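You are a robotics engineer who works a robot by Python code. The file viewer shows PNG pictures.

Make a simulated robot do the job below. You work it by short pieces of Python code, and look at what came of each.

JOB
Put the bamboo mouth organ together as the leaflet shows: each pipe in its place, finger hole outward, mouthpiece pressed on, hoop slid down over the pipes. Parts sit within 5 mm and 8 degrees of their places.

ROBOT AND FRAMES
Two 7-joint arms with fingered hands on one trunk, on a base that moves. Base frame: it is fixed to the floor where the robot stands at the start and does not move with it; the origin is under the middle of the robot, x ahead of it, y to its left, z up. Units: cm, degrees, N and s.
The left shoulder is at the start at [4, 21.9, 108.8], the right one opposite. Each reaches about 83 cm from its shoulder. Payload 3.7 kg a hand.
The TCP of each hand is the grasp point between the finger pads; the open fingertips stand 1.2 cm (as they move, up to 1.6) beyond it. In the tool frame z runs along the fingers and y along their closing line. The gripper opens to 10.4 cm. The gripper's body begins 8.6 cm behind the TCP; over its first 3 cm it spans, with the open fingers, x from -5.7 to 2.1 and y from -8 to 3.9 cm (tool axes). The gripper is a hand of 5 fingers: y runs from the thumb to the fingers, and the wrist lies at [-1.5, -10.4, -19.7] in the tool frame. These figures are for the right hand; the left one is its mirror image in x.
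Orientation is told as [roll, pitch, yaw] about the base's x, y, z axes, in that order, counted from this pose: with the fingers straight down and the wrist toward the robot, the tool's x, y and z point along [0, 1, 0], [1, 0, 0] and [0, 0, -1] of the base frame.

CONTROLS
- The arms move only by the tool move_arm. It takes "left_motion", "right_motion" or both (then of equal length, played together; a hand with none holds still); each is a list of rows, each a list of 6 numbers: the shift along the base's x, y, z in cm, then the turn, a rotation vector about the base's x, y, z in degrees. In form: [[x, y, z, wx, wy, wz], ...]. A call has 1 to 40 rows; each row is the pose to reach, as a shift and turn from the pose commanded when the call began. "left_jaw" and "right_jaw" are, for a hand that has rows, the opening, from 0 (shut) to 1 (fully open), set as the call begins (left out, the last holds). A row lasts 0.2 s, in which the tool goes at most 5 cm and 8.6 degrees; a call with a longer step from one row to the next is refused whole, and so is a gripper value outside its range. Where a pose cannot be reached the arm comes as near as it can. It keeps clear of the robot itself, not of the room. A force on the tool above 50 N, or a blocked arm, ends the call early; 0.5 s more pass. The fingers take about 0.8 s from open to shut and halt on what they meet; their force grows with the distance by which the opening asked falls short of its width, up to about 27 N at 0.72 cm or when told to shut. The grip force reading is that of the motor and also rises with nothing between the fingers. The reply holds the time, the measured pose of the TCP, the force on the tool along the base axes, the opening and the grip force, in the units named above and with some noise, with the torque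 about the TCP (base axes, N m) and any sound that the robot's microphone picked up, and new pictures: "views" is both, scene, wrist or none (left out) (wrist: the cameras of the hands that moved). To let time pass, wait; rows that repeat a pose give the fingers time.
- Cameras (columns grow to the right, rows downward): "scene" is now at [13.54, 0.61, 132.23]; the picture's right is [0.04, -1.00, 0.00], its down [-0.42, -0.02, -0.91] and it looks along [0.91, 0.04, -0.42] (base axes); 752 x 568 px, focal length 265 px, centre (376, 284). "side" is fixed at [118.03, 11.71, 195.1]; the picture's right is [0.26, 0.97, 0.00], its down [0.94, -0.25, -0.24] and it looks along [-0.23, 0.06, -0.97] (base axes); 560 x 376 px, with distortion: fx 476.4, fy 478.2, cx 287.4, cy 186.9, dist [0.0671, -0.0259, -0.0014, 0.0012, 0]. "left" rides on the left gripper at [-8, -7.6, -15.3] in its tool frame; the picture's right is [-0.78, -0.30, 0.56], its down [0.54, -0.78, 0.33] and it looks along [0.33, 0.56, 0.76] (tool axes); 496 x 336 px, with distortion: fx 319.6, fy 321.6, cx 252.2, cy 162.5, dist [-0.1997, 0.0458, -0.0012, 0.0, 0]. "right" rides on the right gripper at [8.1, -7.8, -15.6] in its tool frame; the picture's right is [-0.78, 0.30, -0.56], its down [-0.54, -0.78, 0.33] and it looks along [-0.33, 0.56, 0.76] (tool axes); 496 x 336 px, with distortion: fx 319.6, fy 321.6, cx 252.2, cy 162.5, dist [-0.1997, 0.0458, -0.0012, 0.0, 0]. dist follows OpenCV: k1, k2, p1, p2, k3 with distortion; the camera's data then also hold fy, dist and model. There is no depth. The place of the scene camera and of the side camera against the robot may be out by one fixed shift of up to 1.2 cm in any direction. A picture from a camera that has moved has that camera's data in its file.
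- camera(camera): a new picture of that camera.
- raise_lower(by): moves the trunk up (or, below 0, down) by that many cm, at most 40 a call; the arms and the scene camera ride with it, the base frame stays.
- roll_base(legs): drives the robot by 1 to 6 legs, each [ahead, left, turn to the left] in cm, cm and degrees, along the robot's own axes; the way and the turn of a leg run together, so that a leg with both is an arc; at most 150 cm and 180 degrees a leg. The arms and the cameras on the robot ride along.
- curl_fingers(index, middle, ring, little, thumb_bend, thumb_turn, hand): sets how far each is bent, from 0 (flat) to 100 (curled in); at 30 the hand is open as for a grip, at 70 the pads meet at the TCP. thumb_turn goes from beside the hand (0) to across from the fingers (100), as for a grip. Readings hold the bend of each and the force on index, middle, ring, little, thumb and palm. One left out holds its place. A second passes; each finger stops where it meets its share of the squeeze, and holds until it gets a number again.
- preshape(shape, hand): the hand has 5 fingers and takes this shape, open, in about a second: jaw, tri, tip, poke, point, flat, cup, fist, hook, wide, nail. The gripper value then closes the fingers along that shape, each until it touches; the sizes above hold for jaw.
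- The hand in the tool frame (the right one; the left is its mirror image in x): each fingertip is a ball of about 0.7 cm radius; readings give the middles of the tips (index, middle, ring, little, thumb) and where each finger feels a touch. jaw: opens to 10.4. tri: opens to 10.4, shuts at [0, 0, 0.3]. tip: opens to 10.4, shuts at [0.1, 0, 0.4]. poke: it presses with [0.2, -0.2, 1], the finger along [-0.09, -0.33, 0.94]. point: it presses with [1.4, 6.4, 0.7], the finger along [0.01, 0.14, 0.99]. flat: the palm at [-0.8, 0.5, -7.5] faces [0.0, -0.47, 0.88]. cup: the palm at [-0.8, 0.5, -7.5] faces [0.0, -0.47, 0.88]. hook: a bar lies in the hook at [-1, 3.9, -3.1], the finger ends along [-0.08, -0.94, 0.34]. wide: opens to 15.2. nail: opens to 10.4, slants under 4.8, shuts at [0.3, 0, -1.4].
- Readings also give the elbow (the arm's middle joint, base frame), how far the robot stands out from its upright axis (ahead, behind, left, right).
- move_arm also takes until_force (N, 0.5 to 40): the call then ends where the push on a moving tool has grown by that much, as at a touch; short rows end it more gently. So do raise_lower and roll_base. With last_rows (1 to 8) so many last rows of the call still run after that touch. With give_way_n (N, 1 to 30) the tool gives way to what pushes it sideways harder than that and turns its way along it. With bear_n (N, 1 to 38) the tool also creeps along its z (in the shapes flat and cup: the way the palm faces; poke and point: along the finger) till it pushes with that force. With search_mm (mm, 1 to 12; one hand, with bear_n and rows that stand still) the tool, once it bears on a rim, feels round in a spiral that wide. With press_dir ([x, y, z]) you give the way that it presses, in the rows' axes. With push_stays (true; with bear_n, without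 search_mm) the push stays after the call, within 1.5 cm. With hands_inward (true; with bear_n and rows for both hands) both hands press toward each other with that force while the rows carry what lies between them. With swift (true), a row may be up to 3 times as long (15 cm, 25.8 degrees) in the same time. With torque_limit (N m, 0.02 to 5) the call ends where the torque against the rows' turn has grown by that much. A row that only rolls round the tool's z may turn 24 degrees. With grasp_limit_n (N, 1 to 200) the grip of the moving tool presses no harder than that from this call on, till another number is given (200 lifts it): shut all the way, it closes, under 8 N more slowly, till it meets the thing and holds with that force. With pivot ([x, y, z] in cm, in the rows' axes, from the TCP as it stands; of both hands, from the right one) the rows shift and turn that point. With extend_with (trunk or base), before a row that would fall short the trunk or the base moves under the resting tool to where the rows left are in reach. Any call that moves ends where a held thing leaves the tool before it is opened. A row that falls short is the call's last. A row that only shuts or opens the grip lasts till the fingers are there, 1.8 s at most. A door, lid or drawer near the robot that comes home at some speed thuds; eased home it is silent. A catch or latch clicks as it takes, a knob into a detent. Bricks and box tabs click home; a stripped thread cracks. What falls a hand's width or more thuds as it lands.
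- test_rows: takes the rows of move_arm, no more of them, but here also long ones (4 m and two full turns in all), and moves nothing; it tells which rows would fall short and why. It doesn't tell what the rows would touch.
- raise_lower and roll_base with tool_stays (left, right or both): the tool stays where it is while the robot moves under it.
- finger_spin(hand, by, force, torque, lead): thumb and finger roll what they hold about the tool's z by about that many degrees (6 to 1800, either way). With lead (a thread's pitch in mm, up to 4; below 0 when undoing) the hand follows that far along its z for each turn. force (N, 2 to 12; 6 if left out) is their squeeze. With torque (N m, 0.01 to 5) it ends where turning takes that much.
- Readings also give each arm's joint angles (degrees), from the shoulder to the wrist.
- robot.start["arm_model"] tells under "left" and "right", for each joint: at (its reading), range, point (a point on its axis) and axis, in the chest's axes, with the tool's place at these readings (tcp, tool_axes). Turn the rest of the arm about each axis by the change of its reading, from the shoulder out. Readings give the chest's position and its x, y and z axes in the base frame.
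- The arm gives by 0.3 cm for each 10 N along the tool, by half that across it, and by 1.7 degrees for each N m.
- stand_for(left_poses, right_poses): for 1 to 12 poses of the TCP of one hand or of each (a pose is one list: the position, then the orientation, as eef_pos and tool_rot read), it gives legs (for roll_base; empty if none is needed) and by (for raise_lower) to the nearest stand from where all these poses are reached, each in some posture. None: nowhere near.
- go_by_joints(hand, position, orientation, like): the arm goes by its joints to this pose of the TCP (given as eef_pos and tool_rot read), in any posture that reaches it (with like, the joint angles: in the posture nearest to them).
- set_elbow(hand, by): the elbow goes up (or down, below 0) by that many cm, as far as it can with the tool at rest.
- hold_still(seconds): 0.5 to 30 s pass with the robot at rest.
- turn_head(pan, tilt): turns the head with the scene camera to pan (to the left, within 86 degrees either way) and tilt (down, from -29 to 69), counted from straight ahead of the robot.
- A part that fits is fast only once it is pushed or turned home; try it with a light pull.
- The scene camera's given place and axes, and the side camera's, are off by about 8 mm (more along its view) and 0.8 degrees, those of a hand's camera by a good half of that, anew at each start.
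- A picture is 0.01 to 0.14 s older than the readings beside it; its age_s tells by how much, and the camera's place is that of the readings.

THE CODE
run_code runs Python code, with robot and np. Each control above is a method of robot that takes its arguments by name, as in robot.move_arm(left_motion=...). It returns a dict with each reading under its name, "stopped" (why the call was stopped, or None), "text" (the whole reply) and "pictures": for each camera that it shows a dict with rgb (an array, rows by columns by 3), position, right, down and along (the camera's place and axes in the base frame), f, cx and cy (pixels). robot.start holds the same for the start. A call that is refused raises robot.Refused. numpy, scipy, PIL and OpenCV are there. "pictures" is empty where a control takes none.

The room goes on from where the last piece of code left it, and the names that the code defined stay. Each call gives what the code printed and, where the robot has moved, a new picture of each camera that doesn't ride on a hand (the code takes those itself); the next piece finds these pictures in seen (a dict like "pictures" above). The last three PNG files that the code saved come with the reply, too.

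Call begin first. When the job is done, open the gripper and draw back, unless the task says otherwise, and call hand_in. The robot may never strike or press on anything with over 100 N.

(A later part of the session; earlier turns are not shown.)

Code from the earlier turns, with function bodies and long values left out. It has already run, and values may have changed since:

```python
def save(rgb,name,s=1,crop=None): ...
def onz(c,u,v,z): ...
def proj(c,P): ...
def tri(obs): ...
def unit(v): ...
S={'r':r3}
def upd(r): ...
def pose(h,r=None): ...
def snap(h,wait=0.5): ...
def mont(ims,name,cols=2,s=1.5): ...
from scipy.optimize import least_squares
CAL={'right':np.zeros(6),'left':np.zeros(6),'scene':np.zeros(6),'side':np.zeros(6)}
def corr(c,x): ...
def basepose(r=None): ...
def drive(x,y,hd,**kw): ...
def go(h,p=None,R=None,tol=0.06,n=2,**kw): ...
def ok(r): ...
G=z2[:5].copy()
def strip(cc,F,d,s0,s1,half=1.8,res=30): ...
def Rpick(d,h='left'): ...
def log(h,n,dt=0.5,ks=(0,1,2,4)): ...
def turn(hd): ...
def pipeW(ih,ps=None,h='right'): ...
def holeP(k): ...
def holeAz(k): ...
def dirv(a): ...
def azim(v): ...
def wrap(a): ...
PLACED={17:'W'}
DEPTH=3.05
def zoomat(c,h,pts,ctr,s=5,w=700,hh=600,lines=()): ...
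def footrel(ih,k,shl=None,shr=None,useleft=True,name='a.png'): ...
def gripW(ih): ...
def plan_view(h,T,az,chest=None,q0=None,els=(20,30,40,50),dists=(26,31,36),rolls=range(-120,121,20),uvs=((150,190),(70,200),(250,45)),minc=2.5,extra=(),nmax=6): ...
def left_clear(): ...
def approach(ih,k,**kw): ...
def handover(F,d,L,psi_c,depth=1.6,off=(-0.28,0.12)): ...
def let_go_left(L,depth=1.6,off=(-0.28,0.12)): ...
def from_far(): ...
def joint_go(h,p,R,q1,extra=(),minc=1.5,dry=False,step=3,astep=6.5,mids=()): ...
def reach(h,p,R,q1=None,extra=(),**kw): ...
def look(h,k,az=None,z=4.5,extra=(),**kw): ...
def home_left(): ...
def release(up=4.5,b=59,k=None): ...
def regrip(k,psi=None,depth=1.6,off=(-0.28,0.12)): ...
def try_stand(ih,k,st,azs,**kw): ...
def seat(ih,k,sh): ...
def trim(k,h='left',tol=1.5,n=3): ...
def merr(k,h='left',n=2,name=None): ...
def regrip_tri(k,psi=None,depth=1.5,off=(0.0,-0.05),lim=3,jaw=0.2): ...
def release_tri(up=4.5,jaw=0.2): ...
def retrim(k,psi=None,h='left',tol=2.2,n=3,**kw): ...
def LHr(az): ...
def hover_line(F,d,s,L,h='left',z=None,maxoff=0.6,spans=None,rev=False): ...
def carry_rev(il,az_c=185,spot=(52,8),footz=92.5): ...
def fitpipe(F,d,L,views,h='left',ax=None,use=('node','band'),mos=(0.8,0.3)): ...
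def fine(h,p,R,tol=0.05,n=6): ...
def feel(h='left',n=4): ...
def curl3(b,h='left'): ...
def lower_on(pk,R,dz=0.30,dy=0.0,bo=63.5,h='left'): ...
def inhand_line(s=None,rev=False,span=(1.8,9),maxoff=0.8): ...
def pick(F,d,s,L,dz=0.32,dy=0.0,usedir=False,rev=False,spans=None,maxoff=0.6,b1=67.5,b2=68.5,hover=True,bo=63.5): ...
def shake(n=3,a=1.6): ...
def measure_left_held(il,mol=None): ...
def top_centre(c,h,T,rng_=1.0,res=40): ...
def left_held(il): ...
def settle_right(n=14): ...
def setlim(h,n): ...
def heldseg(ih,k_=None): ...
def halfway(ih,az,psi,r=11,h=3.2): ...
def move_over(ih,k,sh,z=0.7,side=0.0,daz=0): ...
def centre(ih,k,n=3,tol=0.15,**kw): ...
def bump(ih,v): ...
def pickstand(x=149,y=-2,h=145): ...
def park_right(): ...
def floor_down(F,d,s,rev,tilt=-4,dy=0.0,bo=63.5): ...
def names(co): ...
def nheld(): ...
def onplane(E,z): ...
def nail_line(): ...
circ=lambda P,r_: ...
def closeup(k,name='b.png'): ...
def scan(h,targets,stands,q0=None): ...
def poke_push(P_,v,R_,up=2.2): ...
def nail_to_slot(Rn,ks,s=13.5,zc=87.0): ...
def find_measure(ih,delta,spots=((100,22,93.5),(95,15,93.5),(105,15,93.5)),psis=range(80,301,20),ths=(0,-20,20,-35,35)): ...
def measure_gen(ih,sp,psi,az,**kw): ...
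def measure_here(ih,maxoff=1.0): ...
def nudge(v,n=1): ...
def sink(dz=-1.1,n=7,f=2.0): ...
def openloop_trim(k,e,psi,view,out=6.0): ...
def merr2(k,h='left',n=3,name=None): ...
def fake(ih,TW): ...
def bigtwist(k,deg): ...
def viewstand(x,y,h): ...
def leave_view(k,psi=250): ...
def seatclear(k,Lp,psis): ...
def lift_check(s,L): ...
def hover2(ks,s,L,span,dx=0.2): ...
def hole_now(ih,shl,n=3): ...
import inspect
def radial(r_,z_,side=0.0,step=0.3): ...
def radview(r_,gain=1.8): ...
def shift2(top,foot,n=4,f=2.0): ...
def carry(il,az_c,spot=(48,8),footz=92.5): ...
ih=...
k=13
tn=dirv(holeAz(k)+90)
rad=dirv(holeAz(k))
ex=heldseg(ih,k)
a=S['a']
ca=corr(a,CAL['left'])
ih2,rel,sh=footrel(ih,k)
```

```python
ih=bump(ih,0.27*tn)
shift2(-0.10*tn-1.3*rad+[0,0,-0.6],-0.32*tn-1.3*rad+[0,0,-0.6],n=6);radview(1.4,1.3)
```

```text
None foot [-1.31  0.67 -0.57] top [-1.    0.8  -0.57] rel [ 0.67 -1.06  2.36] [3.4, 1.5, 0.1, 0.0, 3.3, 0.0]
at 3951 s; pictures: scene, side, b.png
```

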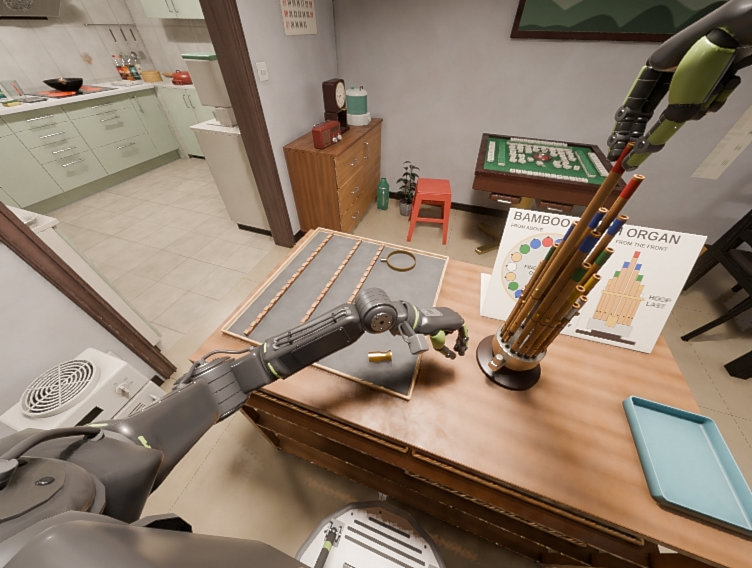

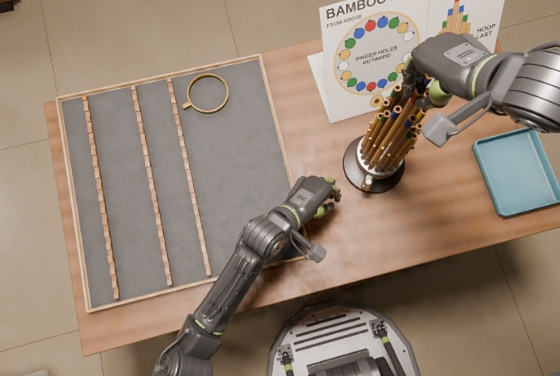

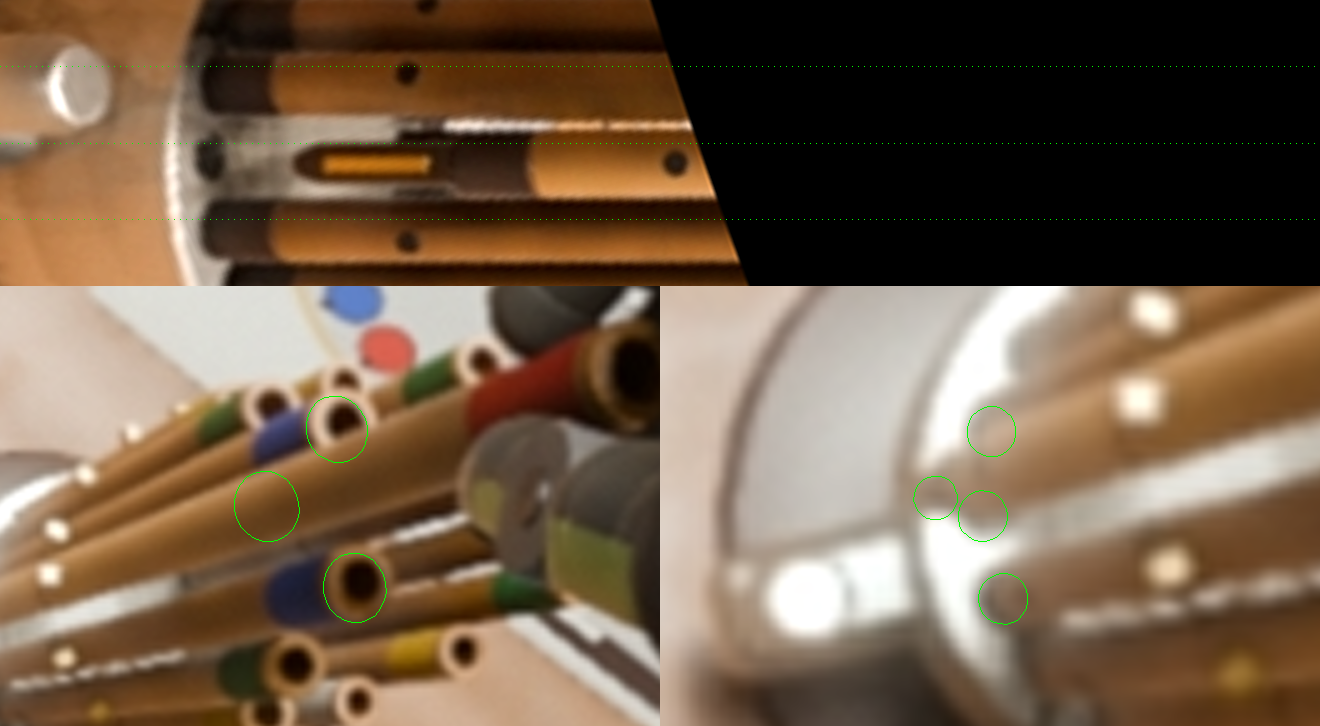

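```python
shift2(0.03*tn-1.2*rad+[0,0,-1.3],0.08*tn-1.15*rad+[0,0,-1.3],n=7);radview(0.0,1.3)
```

```text
None foot [-0.78  0.85 -1.44] top [-0.78  0.85 -1.44] rel [-0.1  -0.21  0.92] [3.4, 1.5, 0.1, 0.0, 3.1, 0.0]
at 3953 s; pictures: scene, side, b.png
```

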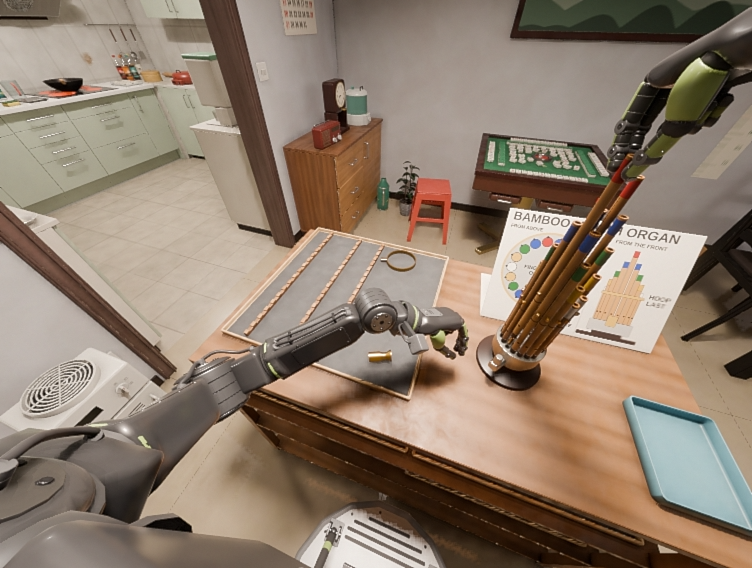

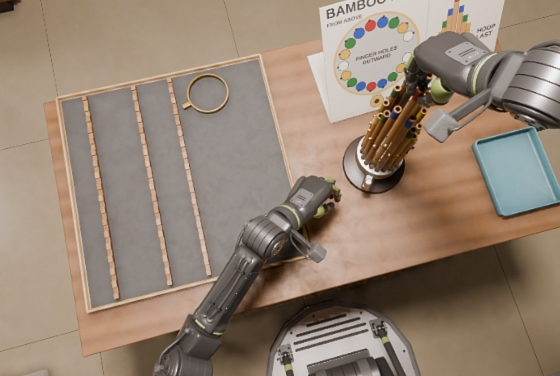

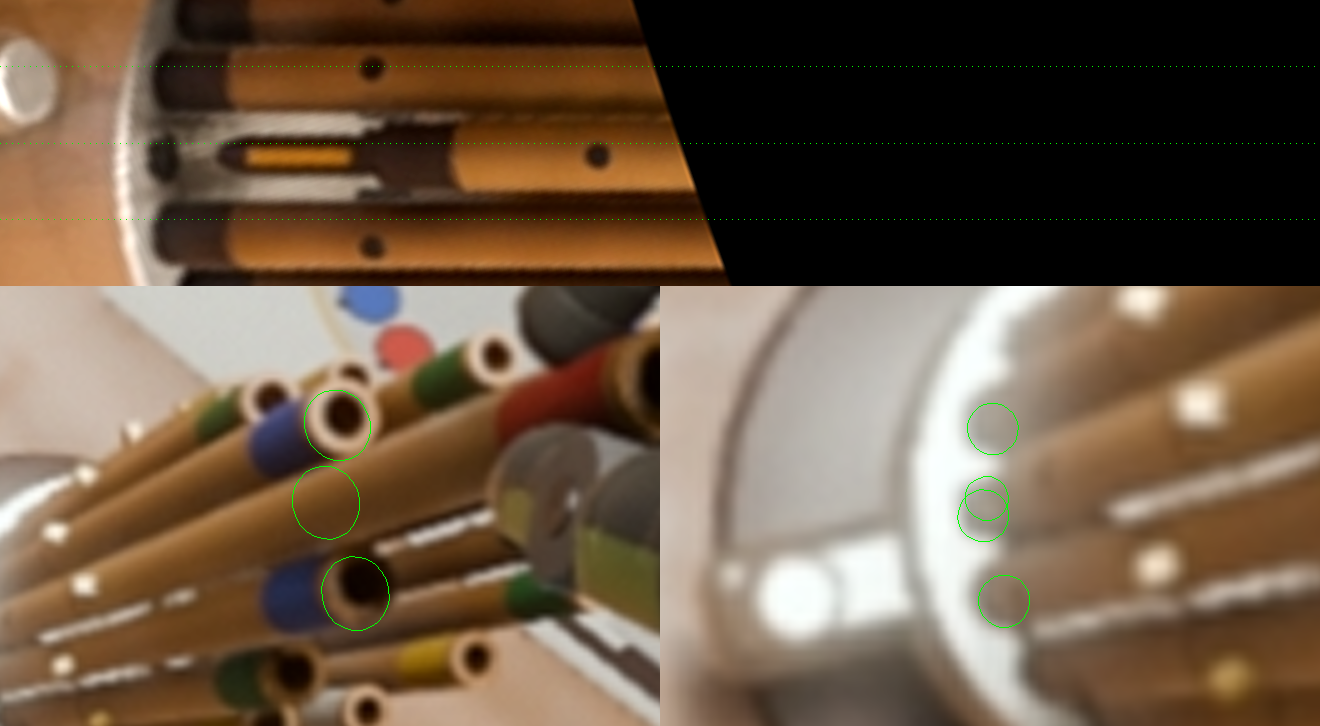

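```python
nudge([0,0,-0.45])
x=look('left',k,272,z=5,extra=heldseg(ih,k),els=(20,25),dists=(24,27),rolls=range(-120,121,20),uvs=((150,190),(70,200),(250,45)))
closeup(k)
```

```text
None [-0.13 -0.11  0.47]
path clearance 3.1 margin 34
look left 13 272 25 24 (70, 200) -80 [38.9, 11.4, -34.6, 65.1, 83.4, -45.7, 8.8]
at 3957 s; pictures: scene, side, b.png
```

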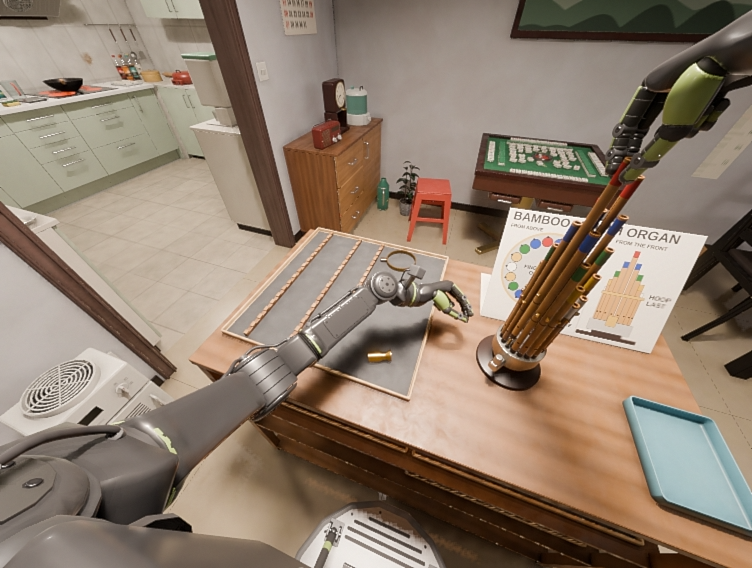

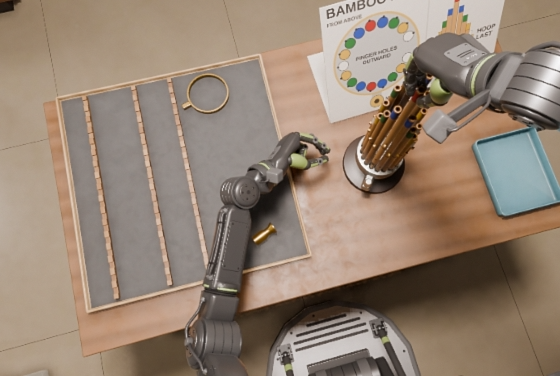

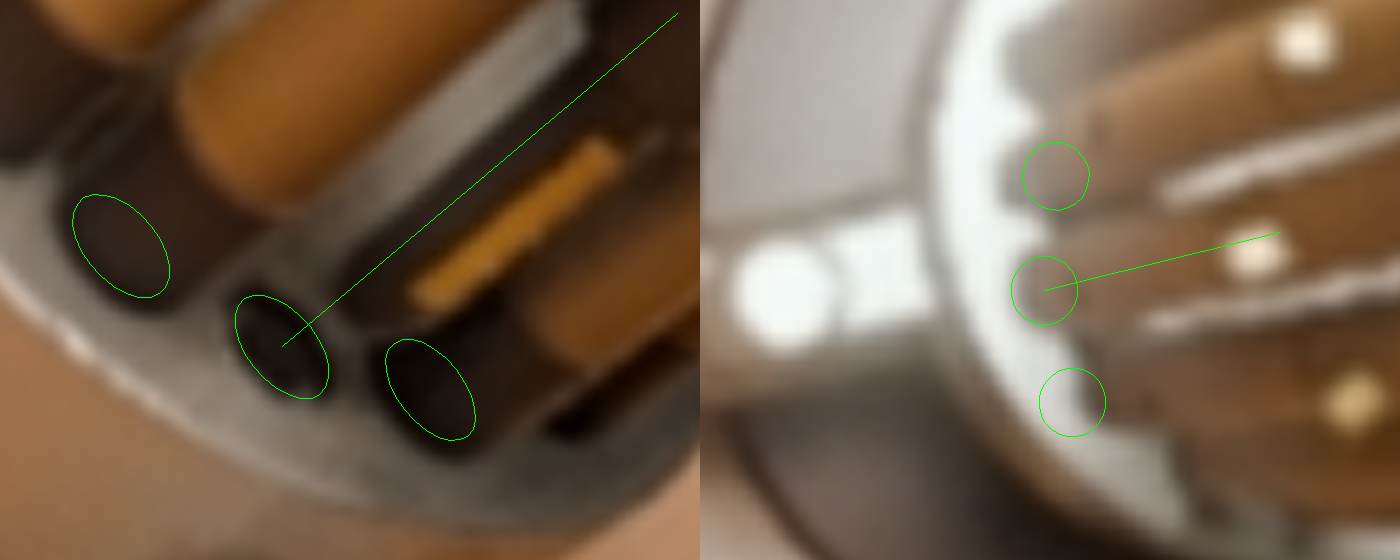

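```python
nudge(-0.26*rad+[0,0,-0.15]);closeup(k)
```

```text
None [-0.3  -0.05  0.3 ]
at 3959 s; pictures: scene, side, b.png
```

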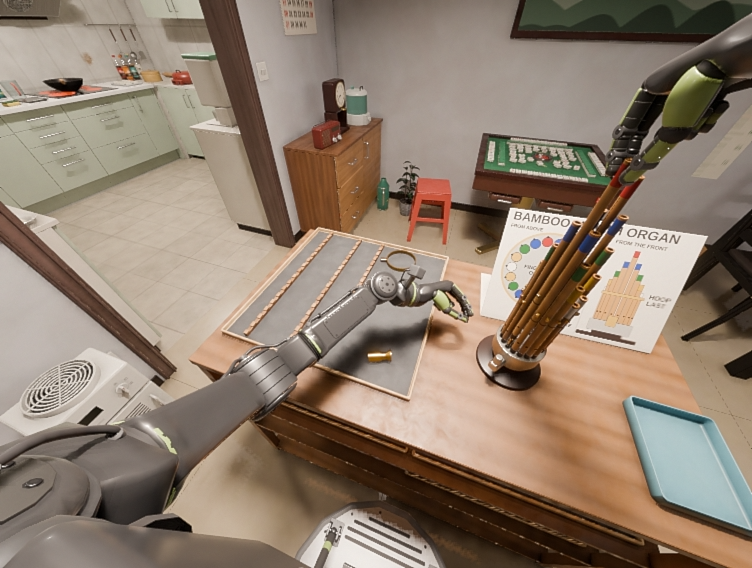

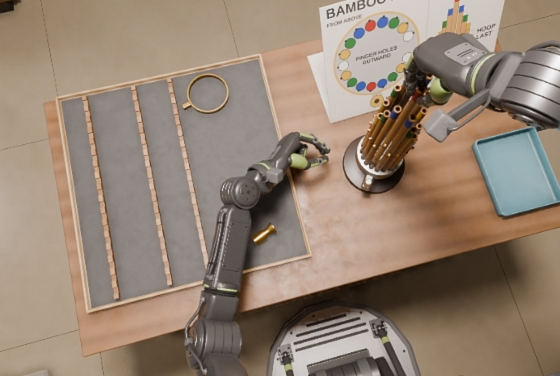

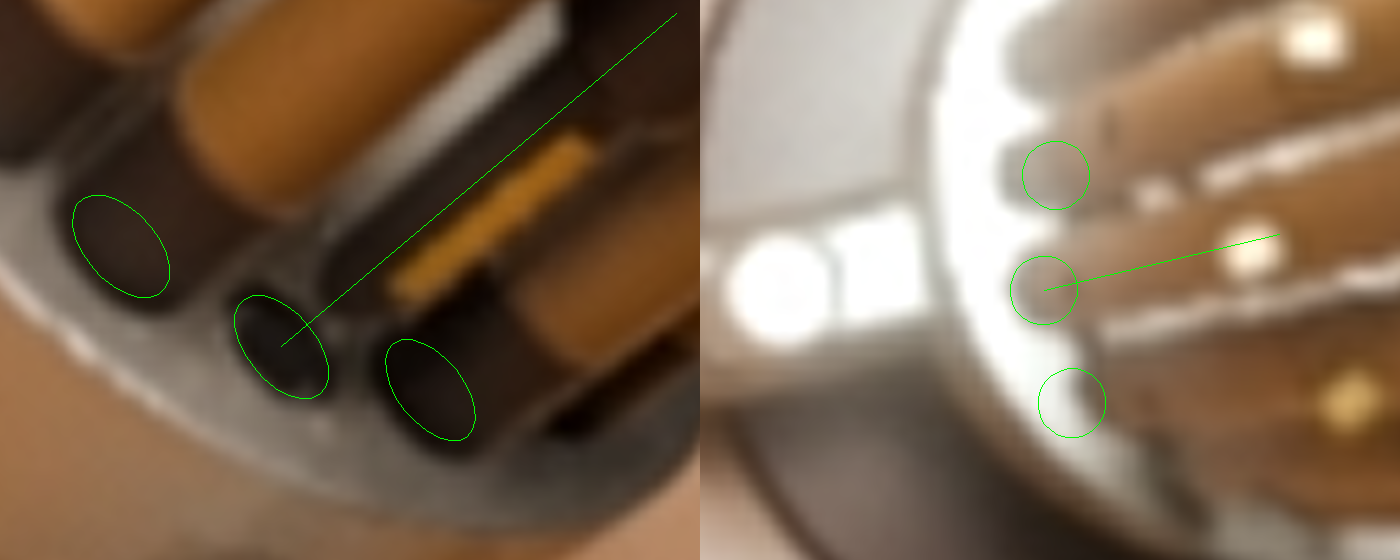

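```python
r=sink(-1.6,11);closeup(k);print(gripW(ih)-holeP(k))
```

```text
None [-0.28  0.05 -1.33] [3.5, 1.6, 0.1, 0.0, 3.2, 0.0]
[-0.19  0.16 36.29]
at 3962 s; pictures: scene, side, b.png
```

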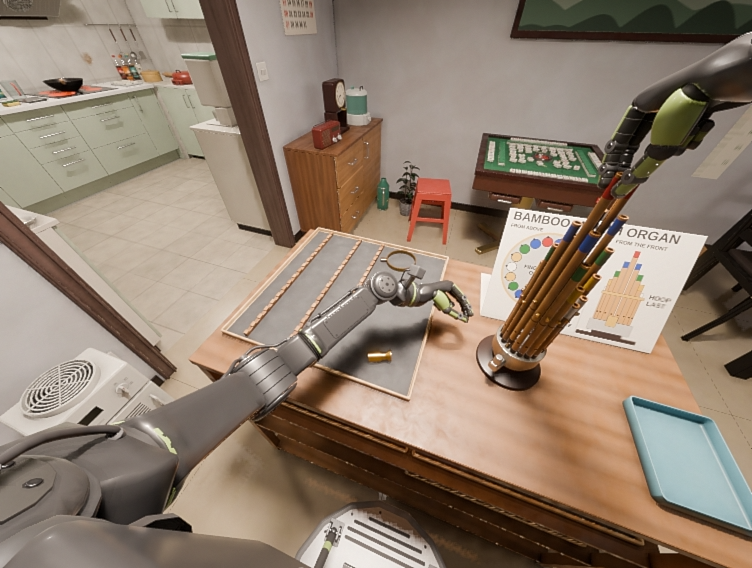

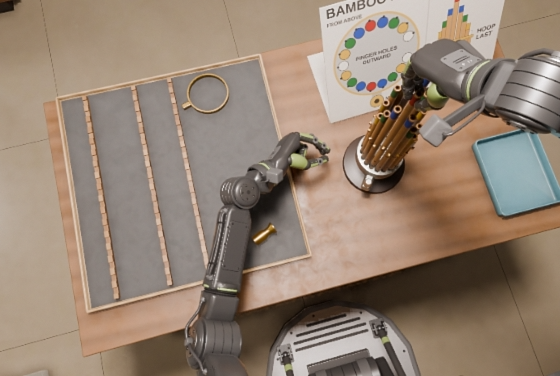

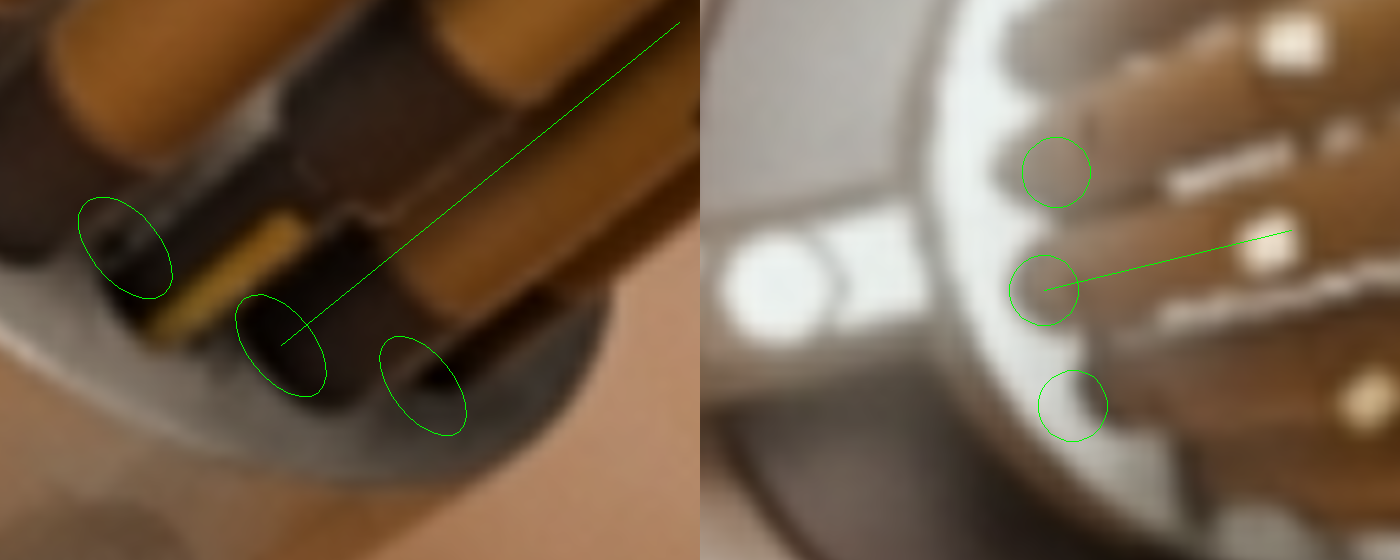

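```python
nudge([0.08,-0.1,-0.5])
r=sink(-1.7,12,2.0)
if not r['stopped']: r=sink(-0.5,5,1.8)
PLACED[13]='R'
x=look('left',k,holeAz(k),z=7,els=(15,20),dists=(24,27),rolls=range(-120,121,20),uvs=((150,190),(70,200)))
def tri3(h,k,name='a.png',res=90,gain=1.3):
    c=snap(h);S['c']=c;cc=corr(c,CAL[h]);im,n,v,D=strip(cc,holeP(k)-[0,0,DEPTH],np.array([0,0,1.]),2.3,17.3,2.3,res)
    im=np.clip(im.astype(float)*gain,0,255).astype(np.uint8).copy()
    print({j:round(float(wrap(holeAz(j)-azim(cc['position']-holeP(j)))),1) for j in (k-1,k,k+1) if 1<=j<=17})
    if name: save(im,name,1.0)
    return im
tri3('left',13);merr2(13)
```

```text
None [-0.27 -0.03 -1.69]
stopped in row 13 (right hand): the force on the tool changed by as much as was asked; the commanded pose now lies on the row's line, as far along as the tool got [-0.14 -0.08 -3.37] [3.7, 1.7, 0.0, 0.0, 3.5, 0.0]
path clearance 3.2 margin 36
look left 13 312.5950542956255 15 24 (70, 200) 0 [27.3, 18.8, -38.5, 101.2, 42.0, -12.4, -9.5]
{12: -23.6, 13: -0.2, 14: 23.2}
  err 13 edge [11.7 11.6 11.6] collar [-3.2 -2.8 -1.9]
at 3971 s; pictures: scene, side, a.png
```

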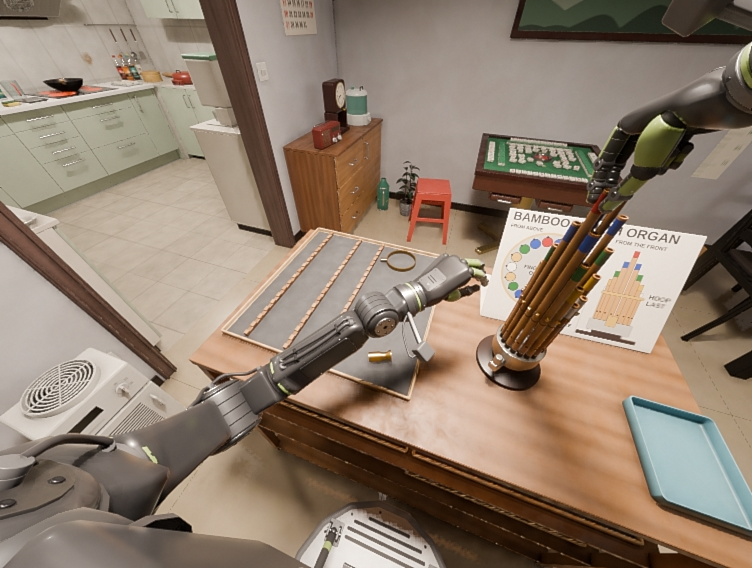

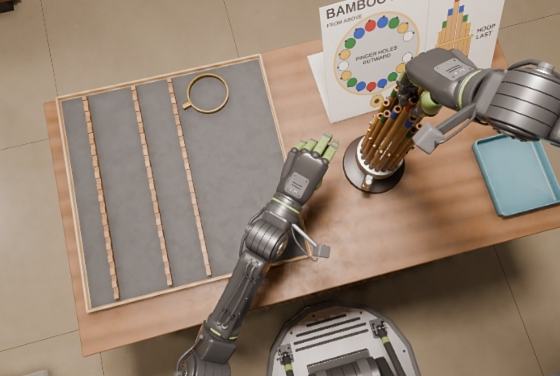

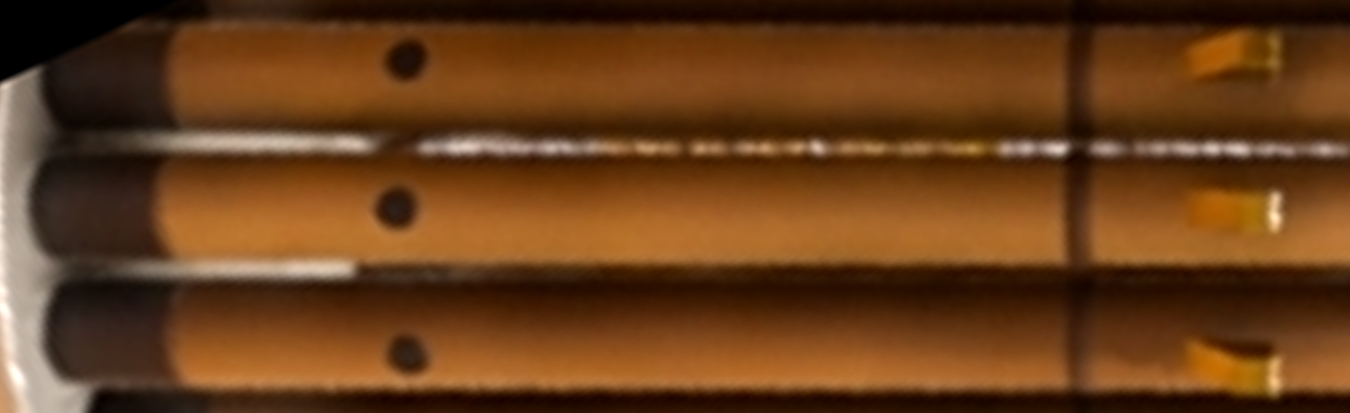

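```python
nudge([0,0,0.06]);release_tri(4.5,0.2)
tri3('left',13);print(sorted(PLACED.items()))
```

```text
None [-0.22 -0.06 -3.29]
{12: -23.6, 13: -0.2, 14: 23.3}
[(1, 'W'), (2, 'Y'), (3, 'G'), (4, 'B'), (5, 'R'), (6, 'B'), (7, 'G'), (8, 'Y'), (9, 'W'), (10, 'Y'), (11, 'G'), (12, 'B'), (13, 'R'), (14, 'B'), (15, 'G'), (16, 'Y'), (17, 'W')]
at 3976 s; pictures: scene, side, a.png
```

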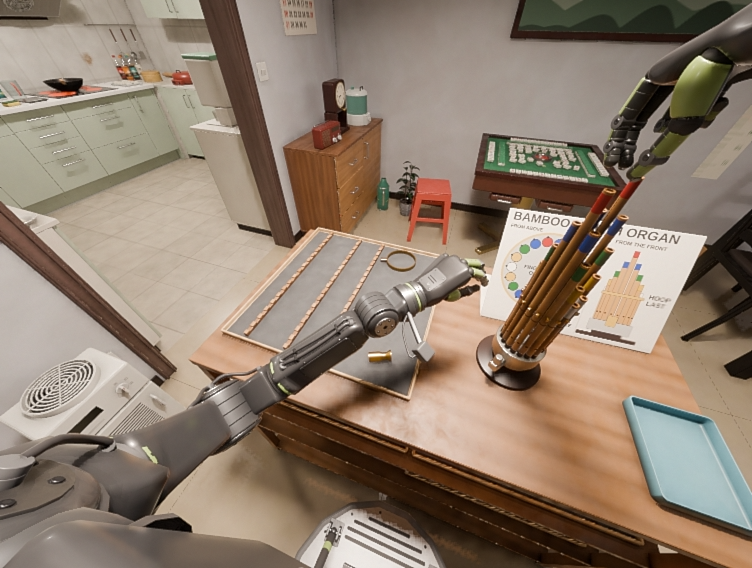

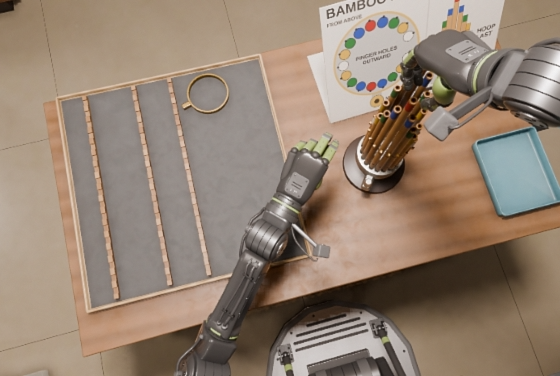

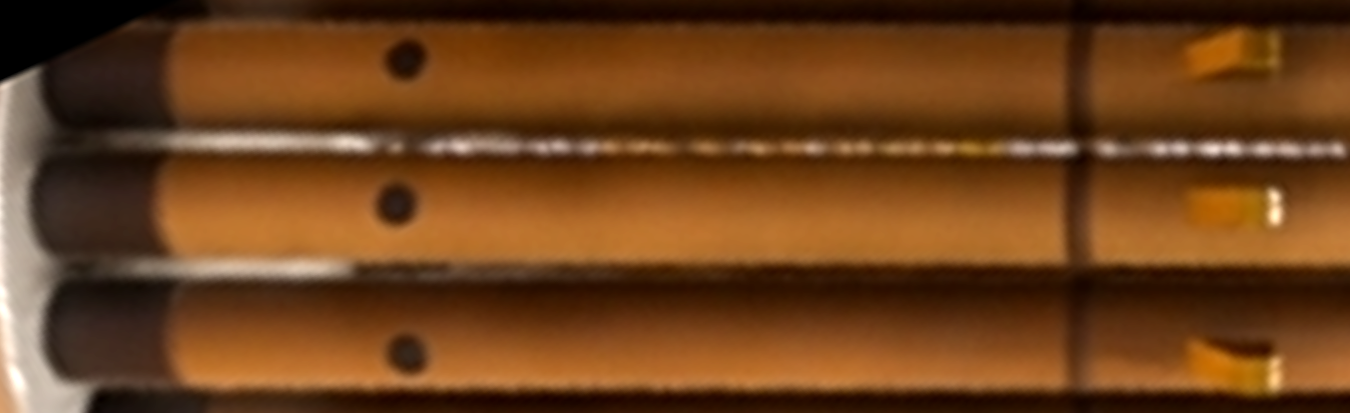

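```python
SP=G[:3]+7.2*dirv(323)+[0,0,-1]
V=[]
V.append(('right',snap('right')))
for az,el in [(323,20),(265,15),(345,40)]:
    o_=plan_view('left',SP,az,els=(el,el+8),dists=(20,24),rolls=range(-120,121,20),uvs=((150,190),(70,200),(250,45)),minc=2.5,nmax=4)
    done=False
    for x in o_:
        if reach('left',x['p'],x['R'],x['q']): done=True;break
    print(az,done,x['el'],x['dist'],x['uv'],x['roll'])
    if done: V.append(('left',snap('left')))
mont([zoomat(c,h,[SP+[0,0,z_] for z_ in (-2,0,2)],SP,s=(8 if h=='right' else 3.5),w=480,hh=480) for h,c in V],'a.png',2,1)
```

```text
path clearance 2.7 margin 34
323 True 20 20 (70, 200) 20
path clearance 2.0 margin 41
265 True 15 20 (70, 200) 120
path clearance 2.3 margin 2
345 True 40 20 (70, 200) 0
at 3992 s; pictures: scene, side, a.png
```

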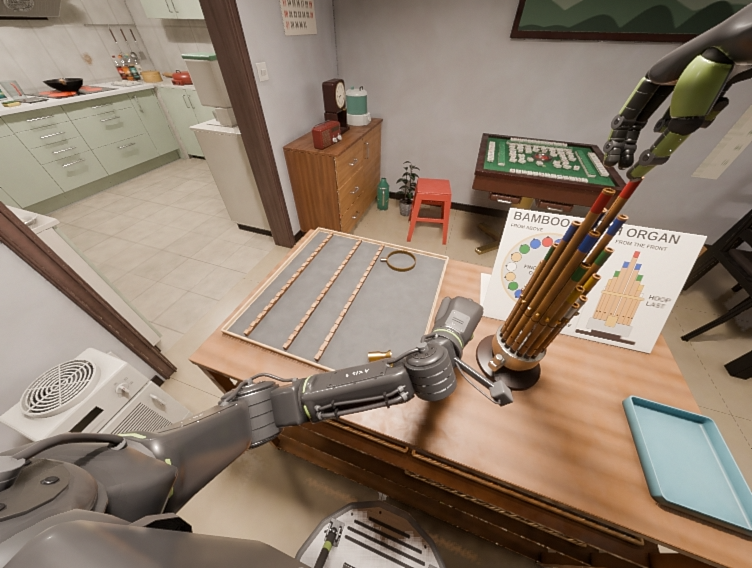

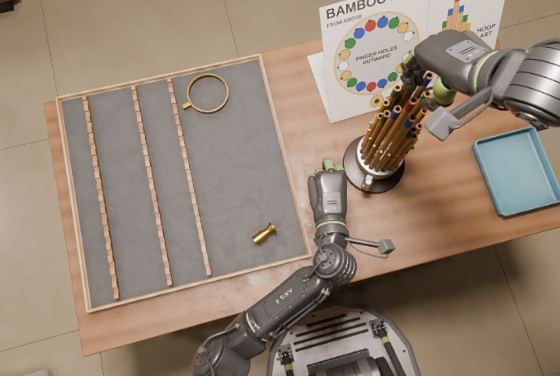

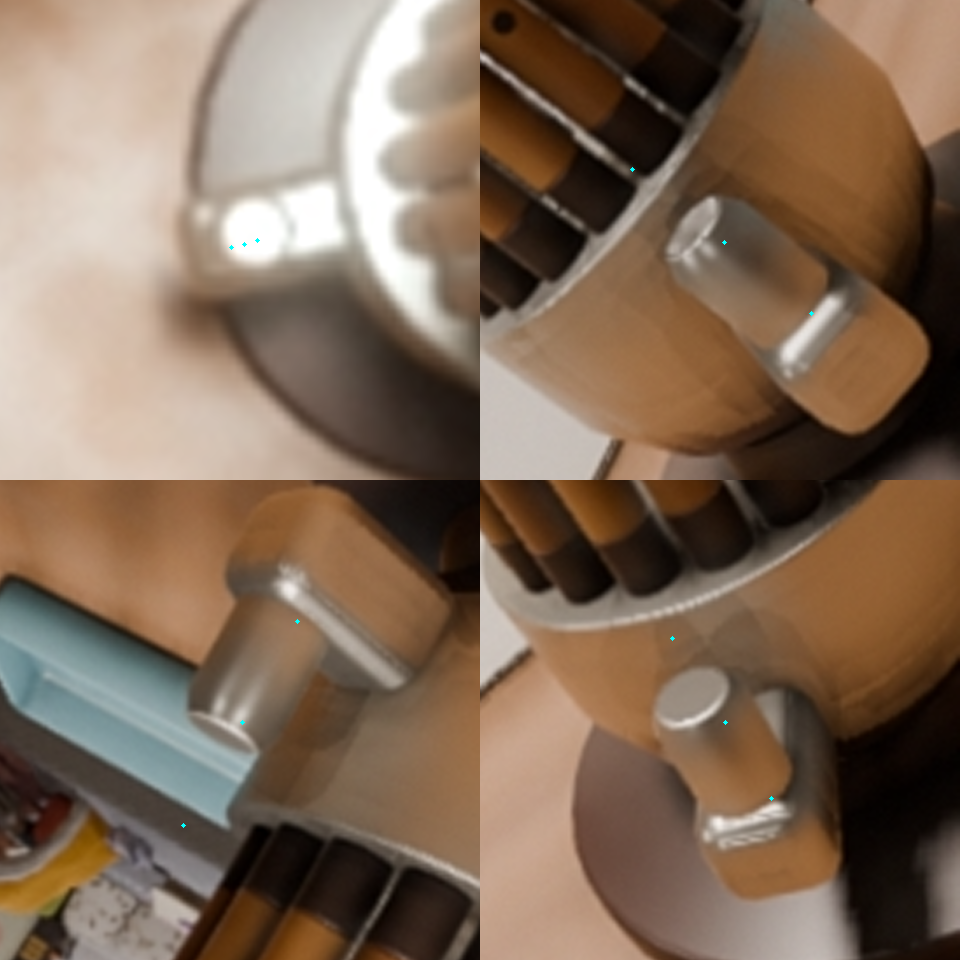

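```python
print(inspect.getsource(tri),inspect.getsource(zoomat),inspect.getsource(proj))
cs=[corr(c,CAL[h]) for h,c in V];ss_=[8,3.5,3.5,3.5]
def pix(i,dx,dy): return np.array(proj(cs[i],SP)).ravel()[:2]+np.array([dx,dy])/ss_[i]
obs=[(cs[1],*pix(1,-30,-14)),(cs[2],*pix(2,-18,11)),(cs[3],*pix(3,-33,-25))]
f=lambda P:np.concatenate([np.array(proj(c,P)).ravel()[:2]-[u,v] for c,u,v in obs])
T=least_squares(f,SP).x;print(T,f(T),azim(T-G[:3]),np.linalg.norm((T-G[:3])[:2]),T[2]-G[2])
print(onz(cs[0],*pix(0,10,-14),T[2]))
circ=lambda P,r_:[P+r_*dirv(t) for t in range(0,361,15)]
mont([zoomat(c,h,[],SP,s=(8 if h=='right' else 3.5),w=480,hh=480,lines=[circ(T,0.6),circ(T-[0,0,0.3],0.75),circ(T-[0,0,2.2],0.75),circ(G[:3],5.2)]) for h,c in V],'a.png',2,1)
```

```text
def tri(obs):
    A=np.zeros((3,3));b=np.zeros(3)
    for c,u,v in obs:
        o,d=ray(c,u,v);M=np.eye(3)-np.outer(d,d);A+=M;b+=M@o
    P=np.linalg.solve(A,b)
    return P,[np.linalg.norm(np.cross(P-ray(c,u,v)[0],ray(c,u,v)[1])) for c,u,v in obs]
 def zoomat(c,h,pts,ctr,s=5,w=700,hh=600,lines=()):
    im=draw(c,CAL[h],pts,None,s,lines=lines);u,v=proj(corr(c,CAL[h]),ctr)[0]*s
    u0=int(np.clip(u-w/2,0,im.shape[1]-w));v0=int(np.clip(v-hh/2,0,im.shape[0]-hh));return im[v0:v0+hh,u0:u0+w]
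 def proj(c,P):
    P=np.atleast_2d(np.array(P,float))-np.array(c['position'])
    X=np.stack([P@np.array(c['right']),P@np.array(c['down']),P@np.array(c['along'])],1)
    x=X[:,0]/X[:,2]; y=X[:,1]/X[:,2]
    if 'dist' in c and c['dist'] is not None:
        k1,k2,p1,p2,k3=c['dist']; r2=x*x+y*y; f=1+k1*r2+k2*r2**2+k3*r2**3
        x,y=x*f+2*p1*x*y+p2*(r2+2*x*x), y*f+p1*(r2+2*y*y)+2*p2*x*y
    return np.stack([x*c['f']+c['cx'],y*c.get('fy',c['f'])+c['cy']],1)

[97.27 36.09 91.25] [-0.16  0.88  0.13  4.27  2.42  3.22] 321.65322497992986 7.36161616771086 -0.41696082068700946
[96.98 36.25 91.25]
at 3992 s; pictures: a.png
```

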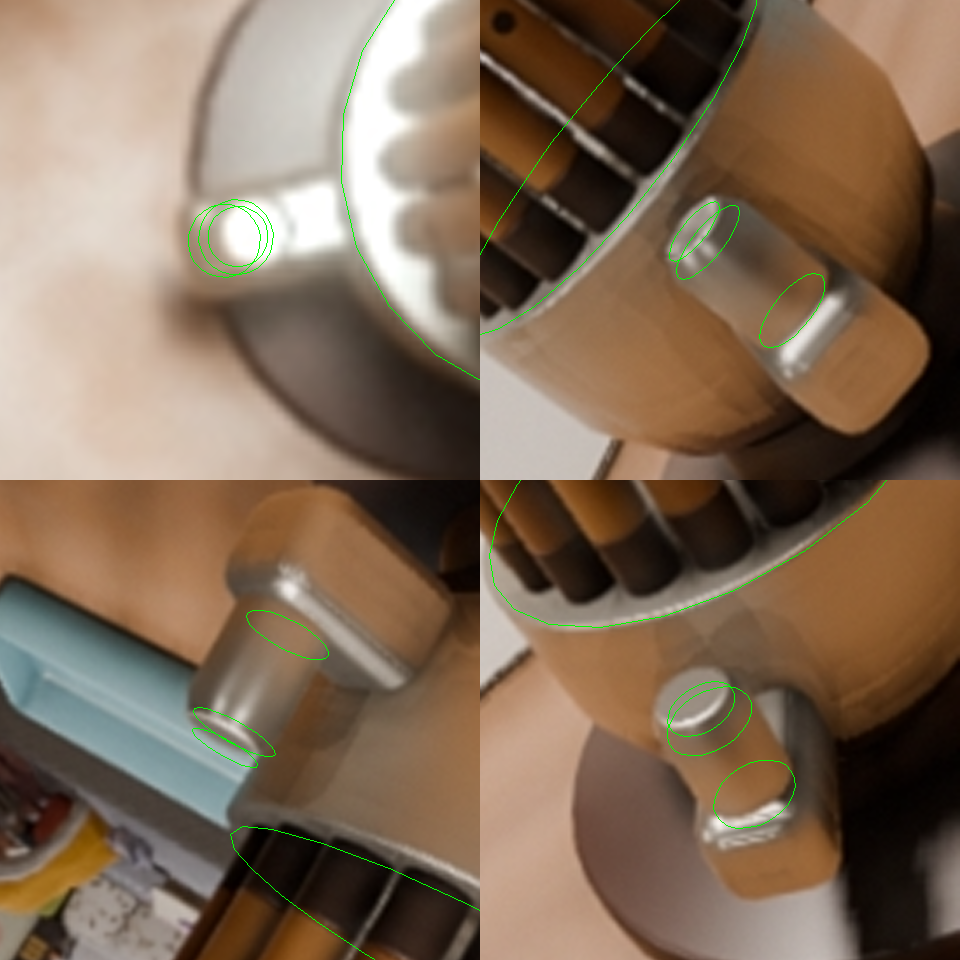

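```python
PEG=np.array([97.2,36.2,91.1])
park_right()
p,R=pose('left');ok(go('left',p+[4,-6,5],R,tol=2));home_left()
drive(149,14,180);turn(160);print(basepose(),S['r']['chest position'])
M0=np.array([101.7,10.7,83.9]);V=[]
for az,el in [(292,25),(20,30),(0,70)]:
    o_=plan_view('left',M0,az,els=(el,el+10),dists=(22,26),rolls=range(-120,121,20),uvs=((150,190),(70,200),(250,45),(400,120)),minc=1.5,nmax=4)
    done=False
    for x in o_:
        if reach('left',x['p'],x['R'],x['q']): done=True;break
    print(az,done,[(x['el'],x['dist'],x['uv'],x['roll']) for x in o_])
    if done: V.append(('left',snap('left')))
mont([zoomat(c,h,[M0],M0,s=4.5,w=520,hh=480) for h,c in V],'a.png',3,1)
```

```text
path clearance 1.6 margin 19
path clearance 7.8 margin 15
[149.52  14.03 160.6 ] [149.2, 14.03, 123.2]
path clearance 2.8 margin 23
292 True [(25, 22, (70, 200), 20), (25, 22, (70, 200), 40), (25, 22, (70, 200), 60), (25, 22, (250, 45), 100)]
path clearance 3.2 margin 13
20 True [(30, 22, (70, 200), 40), (30, 22, (70, 200), 20), (30, 22, (70, 200), 100), (30, 22, (70, 200), 80)]
path clearance 1.9 margin 6
0 True [(70, 26, (70, 200), -40), (70, 26, (400, 120), -120), (80, 26, (400, 120), -120)]
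at 4015 s; pictures: scene, side, a.png
```

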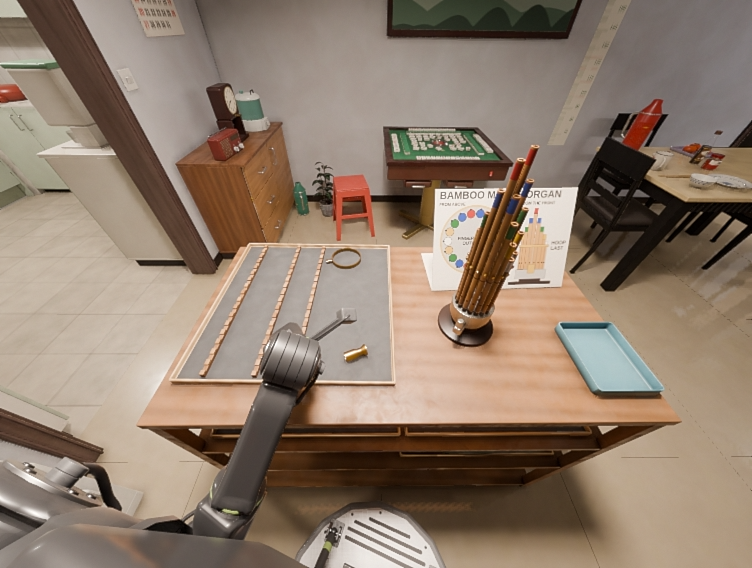

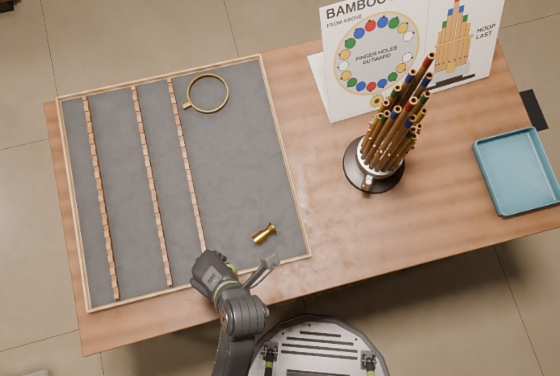

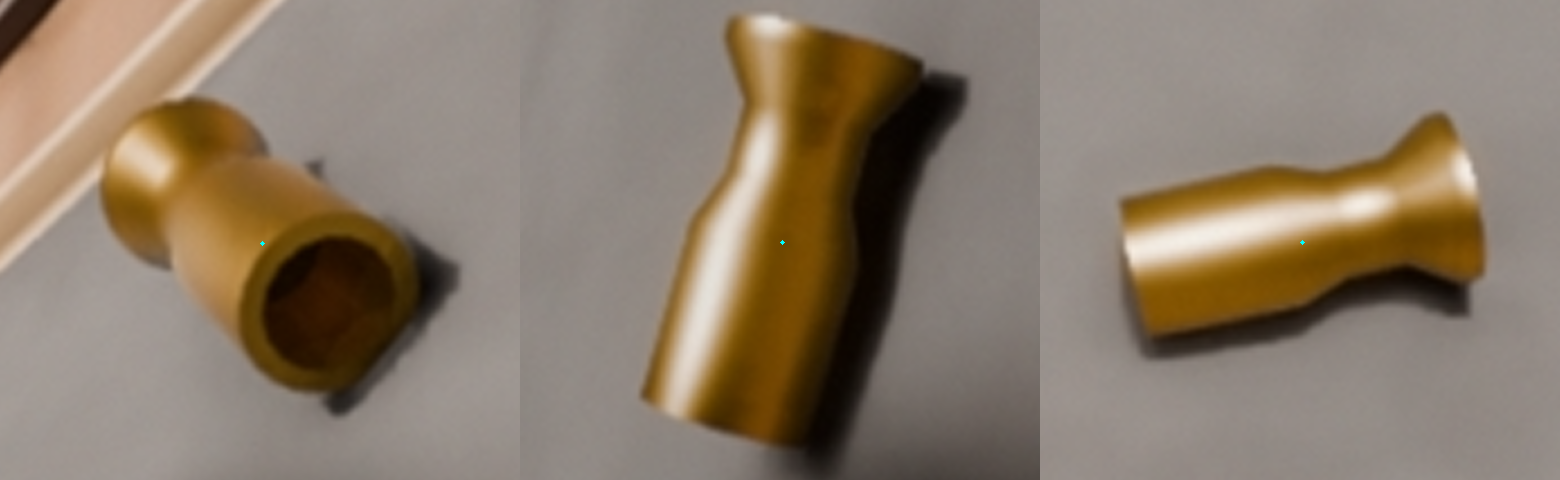

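```python
cs=[corr(c,CAL[h]) for h,c in V]
def pixm(i,dx,dy): return proj(cs[i],M0)[0]+np.array([dx,dy])/4.5
A_,ra=tri([(cs[0],*pixm(0,67,59)),(cs[1],*pixm(1,-58,181)),(cs[2],*pixm(2,-166,26.5))])
B_,rb=tri([(cs[0],*pixm(0,-77,-61)),(cs[1],*pixm(1,43,-203)),(cs[2],*pixm(2,161,-46.5))])
print(A_,ra,B_,rb,np.linalg.norm(B_-A_),azim(B_-A_))
dm=unit(B_-A_);ims=[]
for c in cs[1:]:
    im,n,v,D=strip(c,A_,dm,-1,7,2,80);im=im.copy();im[160,::8]=(0,255,0)
    for s_ in range(0,7): im[::10,80+80*s_]=(0,255,255)
    for o_ in (-1,1): im[160+80*o_,::8]=(255,0,0)
    ims.append(im)
mont(ims,'a.png',2,1)
```

```text
[102.67   8.17  83.91] [np.float64(0.06968683801098537), np.float64(0.09802326655481622), np.float64(0.10038523123550569)] [100.62  13.27  84.22] [np.float64(0.042784520371634556), np.float64(0.09274412972679298), np.float64(0.11161840608401757)] 5.507078721031318 111.87847899835684
at 4015 s; pictures: a.png
```

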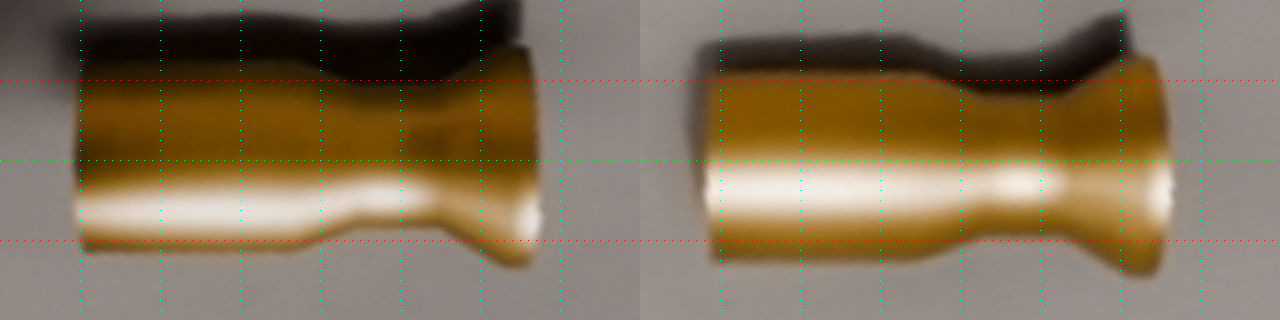

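```python
MA=A_.copy();MB=B_.copy();dm=unit(MB-MA);sg_=3.55
PROF=[(0,1.18),(2.65,1.18),(3.4,0.87),(4.45,0.87),(5.3,1.38),(5.55,1.35)]
def mp_lines(A,d,cam):
    n=unit(np.cross(d,A-cam));m=np.cross(d,n)
    return [[A+s_*d+sg*r_*n for s_,r_ in PROF] for sg in (-1,1)]+[[A+s_*d+r_*(np.cos(t)*n+np.sin(t)*m) for t in np.linspace(0,2*np.pi,25)] for s_,r_ in (PROF[0],PROF[-1])]
R=Rpick(dm,'left');pk=MA+sg_*dm;print(pk,R)
setlim('left',8);curl3(52);print(S['r']['left_fingertips'] if 'left_fingertips' in S['r'] else [k_ for k_ in S['r'] if 'left' in k_])
p0,R0=pose('left');print(p0)
assert reach('left',pk+[0,0,7],R,tol=0.5)
ok(go('left',pk-R[:,2]*4.0,R,tol=0.08))
c=snap('left');cc=corr(c,CAL['left'])
save(zoomat(c,'left',[pk],pk,s=4,w=800,hh=640,lines=mp_lines(MA,dm,cc['position'])),'a.png',1.0);log('left',1,ks=(0,1,4))
```

```text
[101.34  11.46  84.11] [[ 0.37 -0.93 -0.02]
 [-0.93 -0.37  0.05]
 [-0.06  0.   -1.  ]]
[[-0.56, 1.52, 0.42], [1.09, 1.66, 0.43], [2.51, -1.01, -6.23], [3.64, -1.04, -6.67], [0.22, -3.0, 0.44]]
[106.7    1.17  91.08]
path clearance 2.0 margin 9
4020.9 ff [0.1, 0.1, 0.0, 0.0, 0.0, 0.0] b [52, 52, 100, 100, 53, 100] tips [[3.02, 0.42], [3.19, 0.38], [-3.11, 0.35]] touch [None, None, None] g 0.1 o 4.72
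at 4021 s; pictures: scene, side, a.png
```

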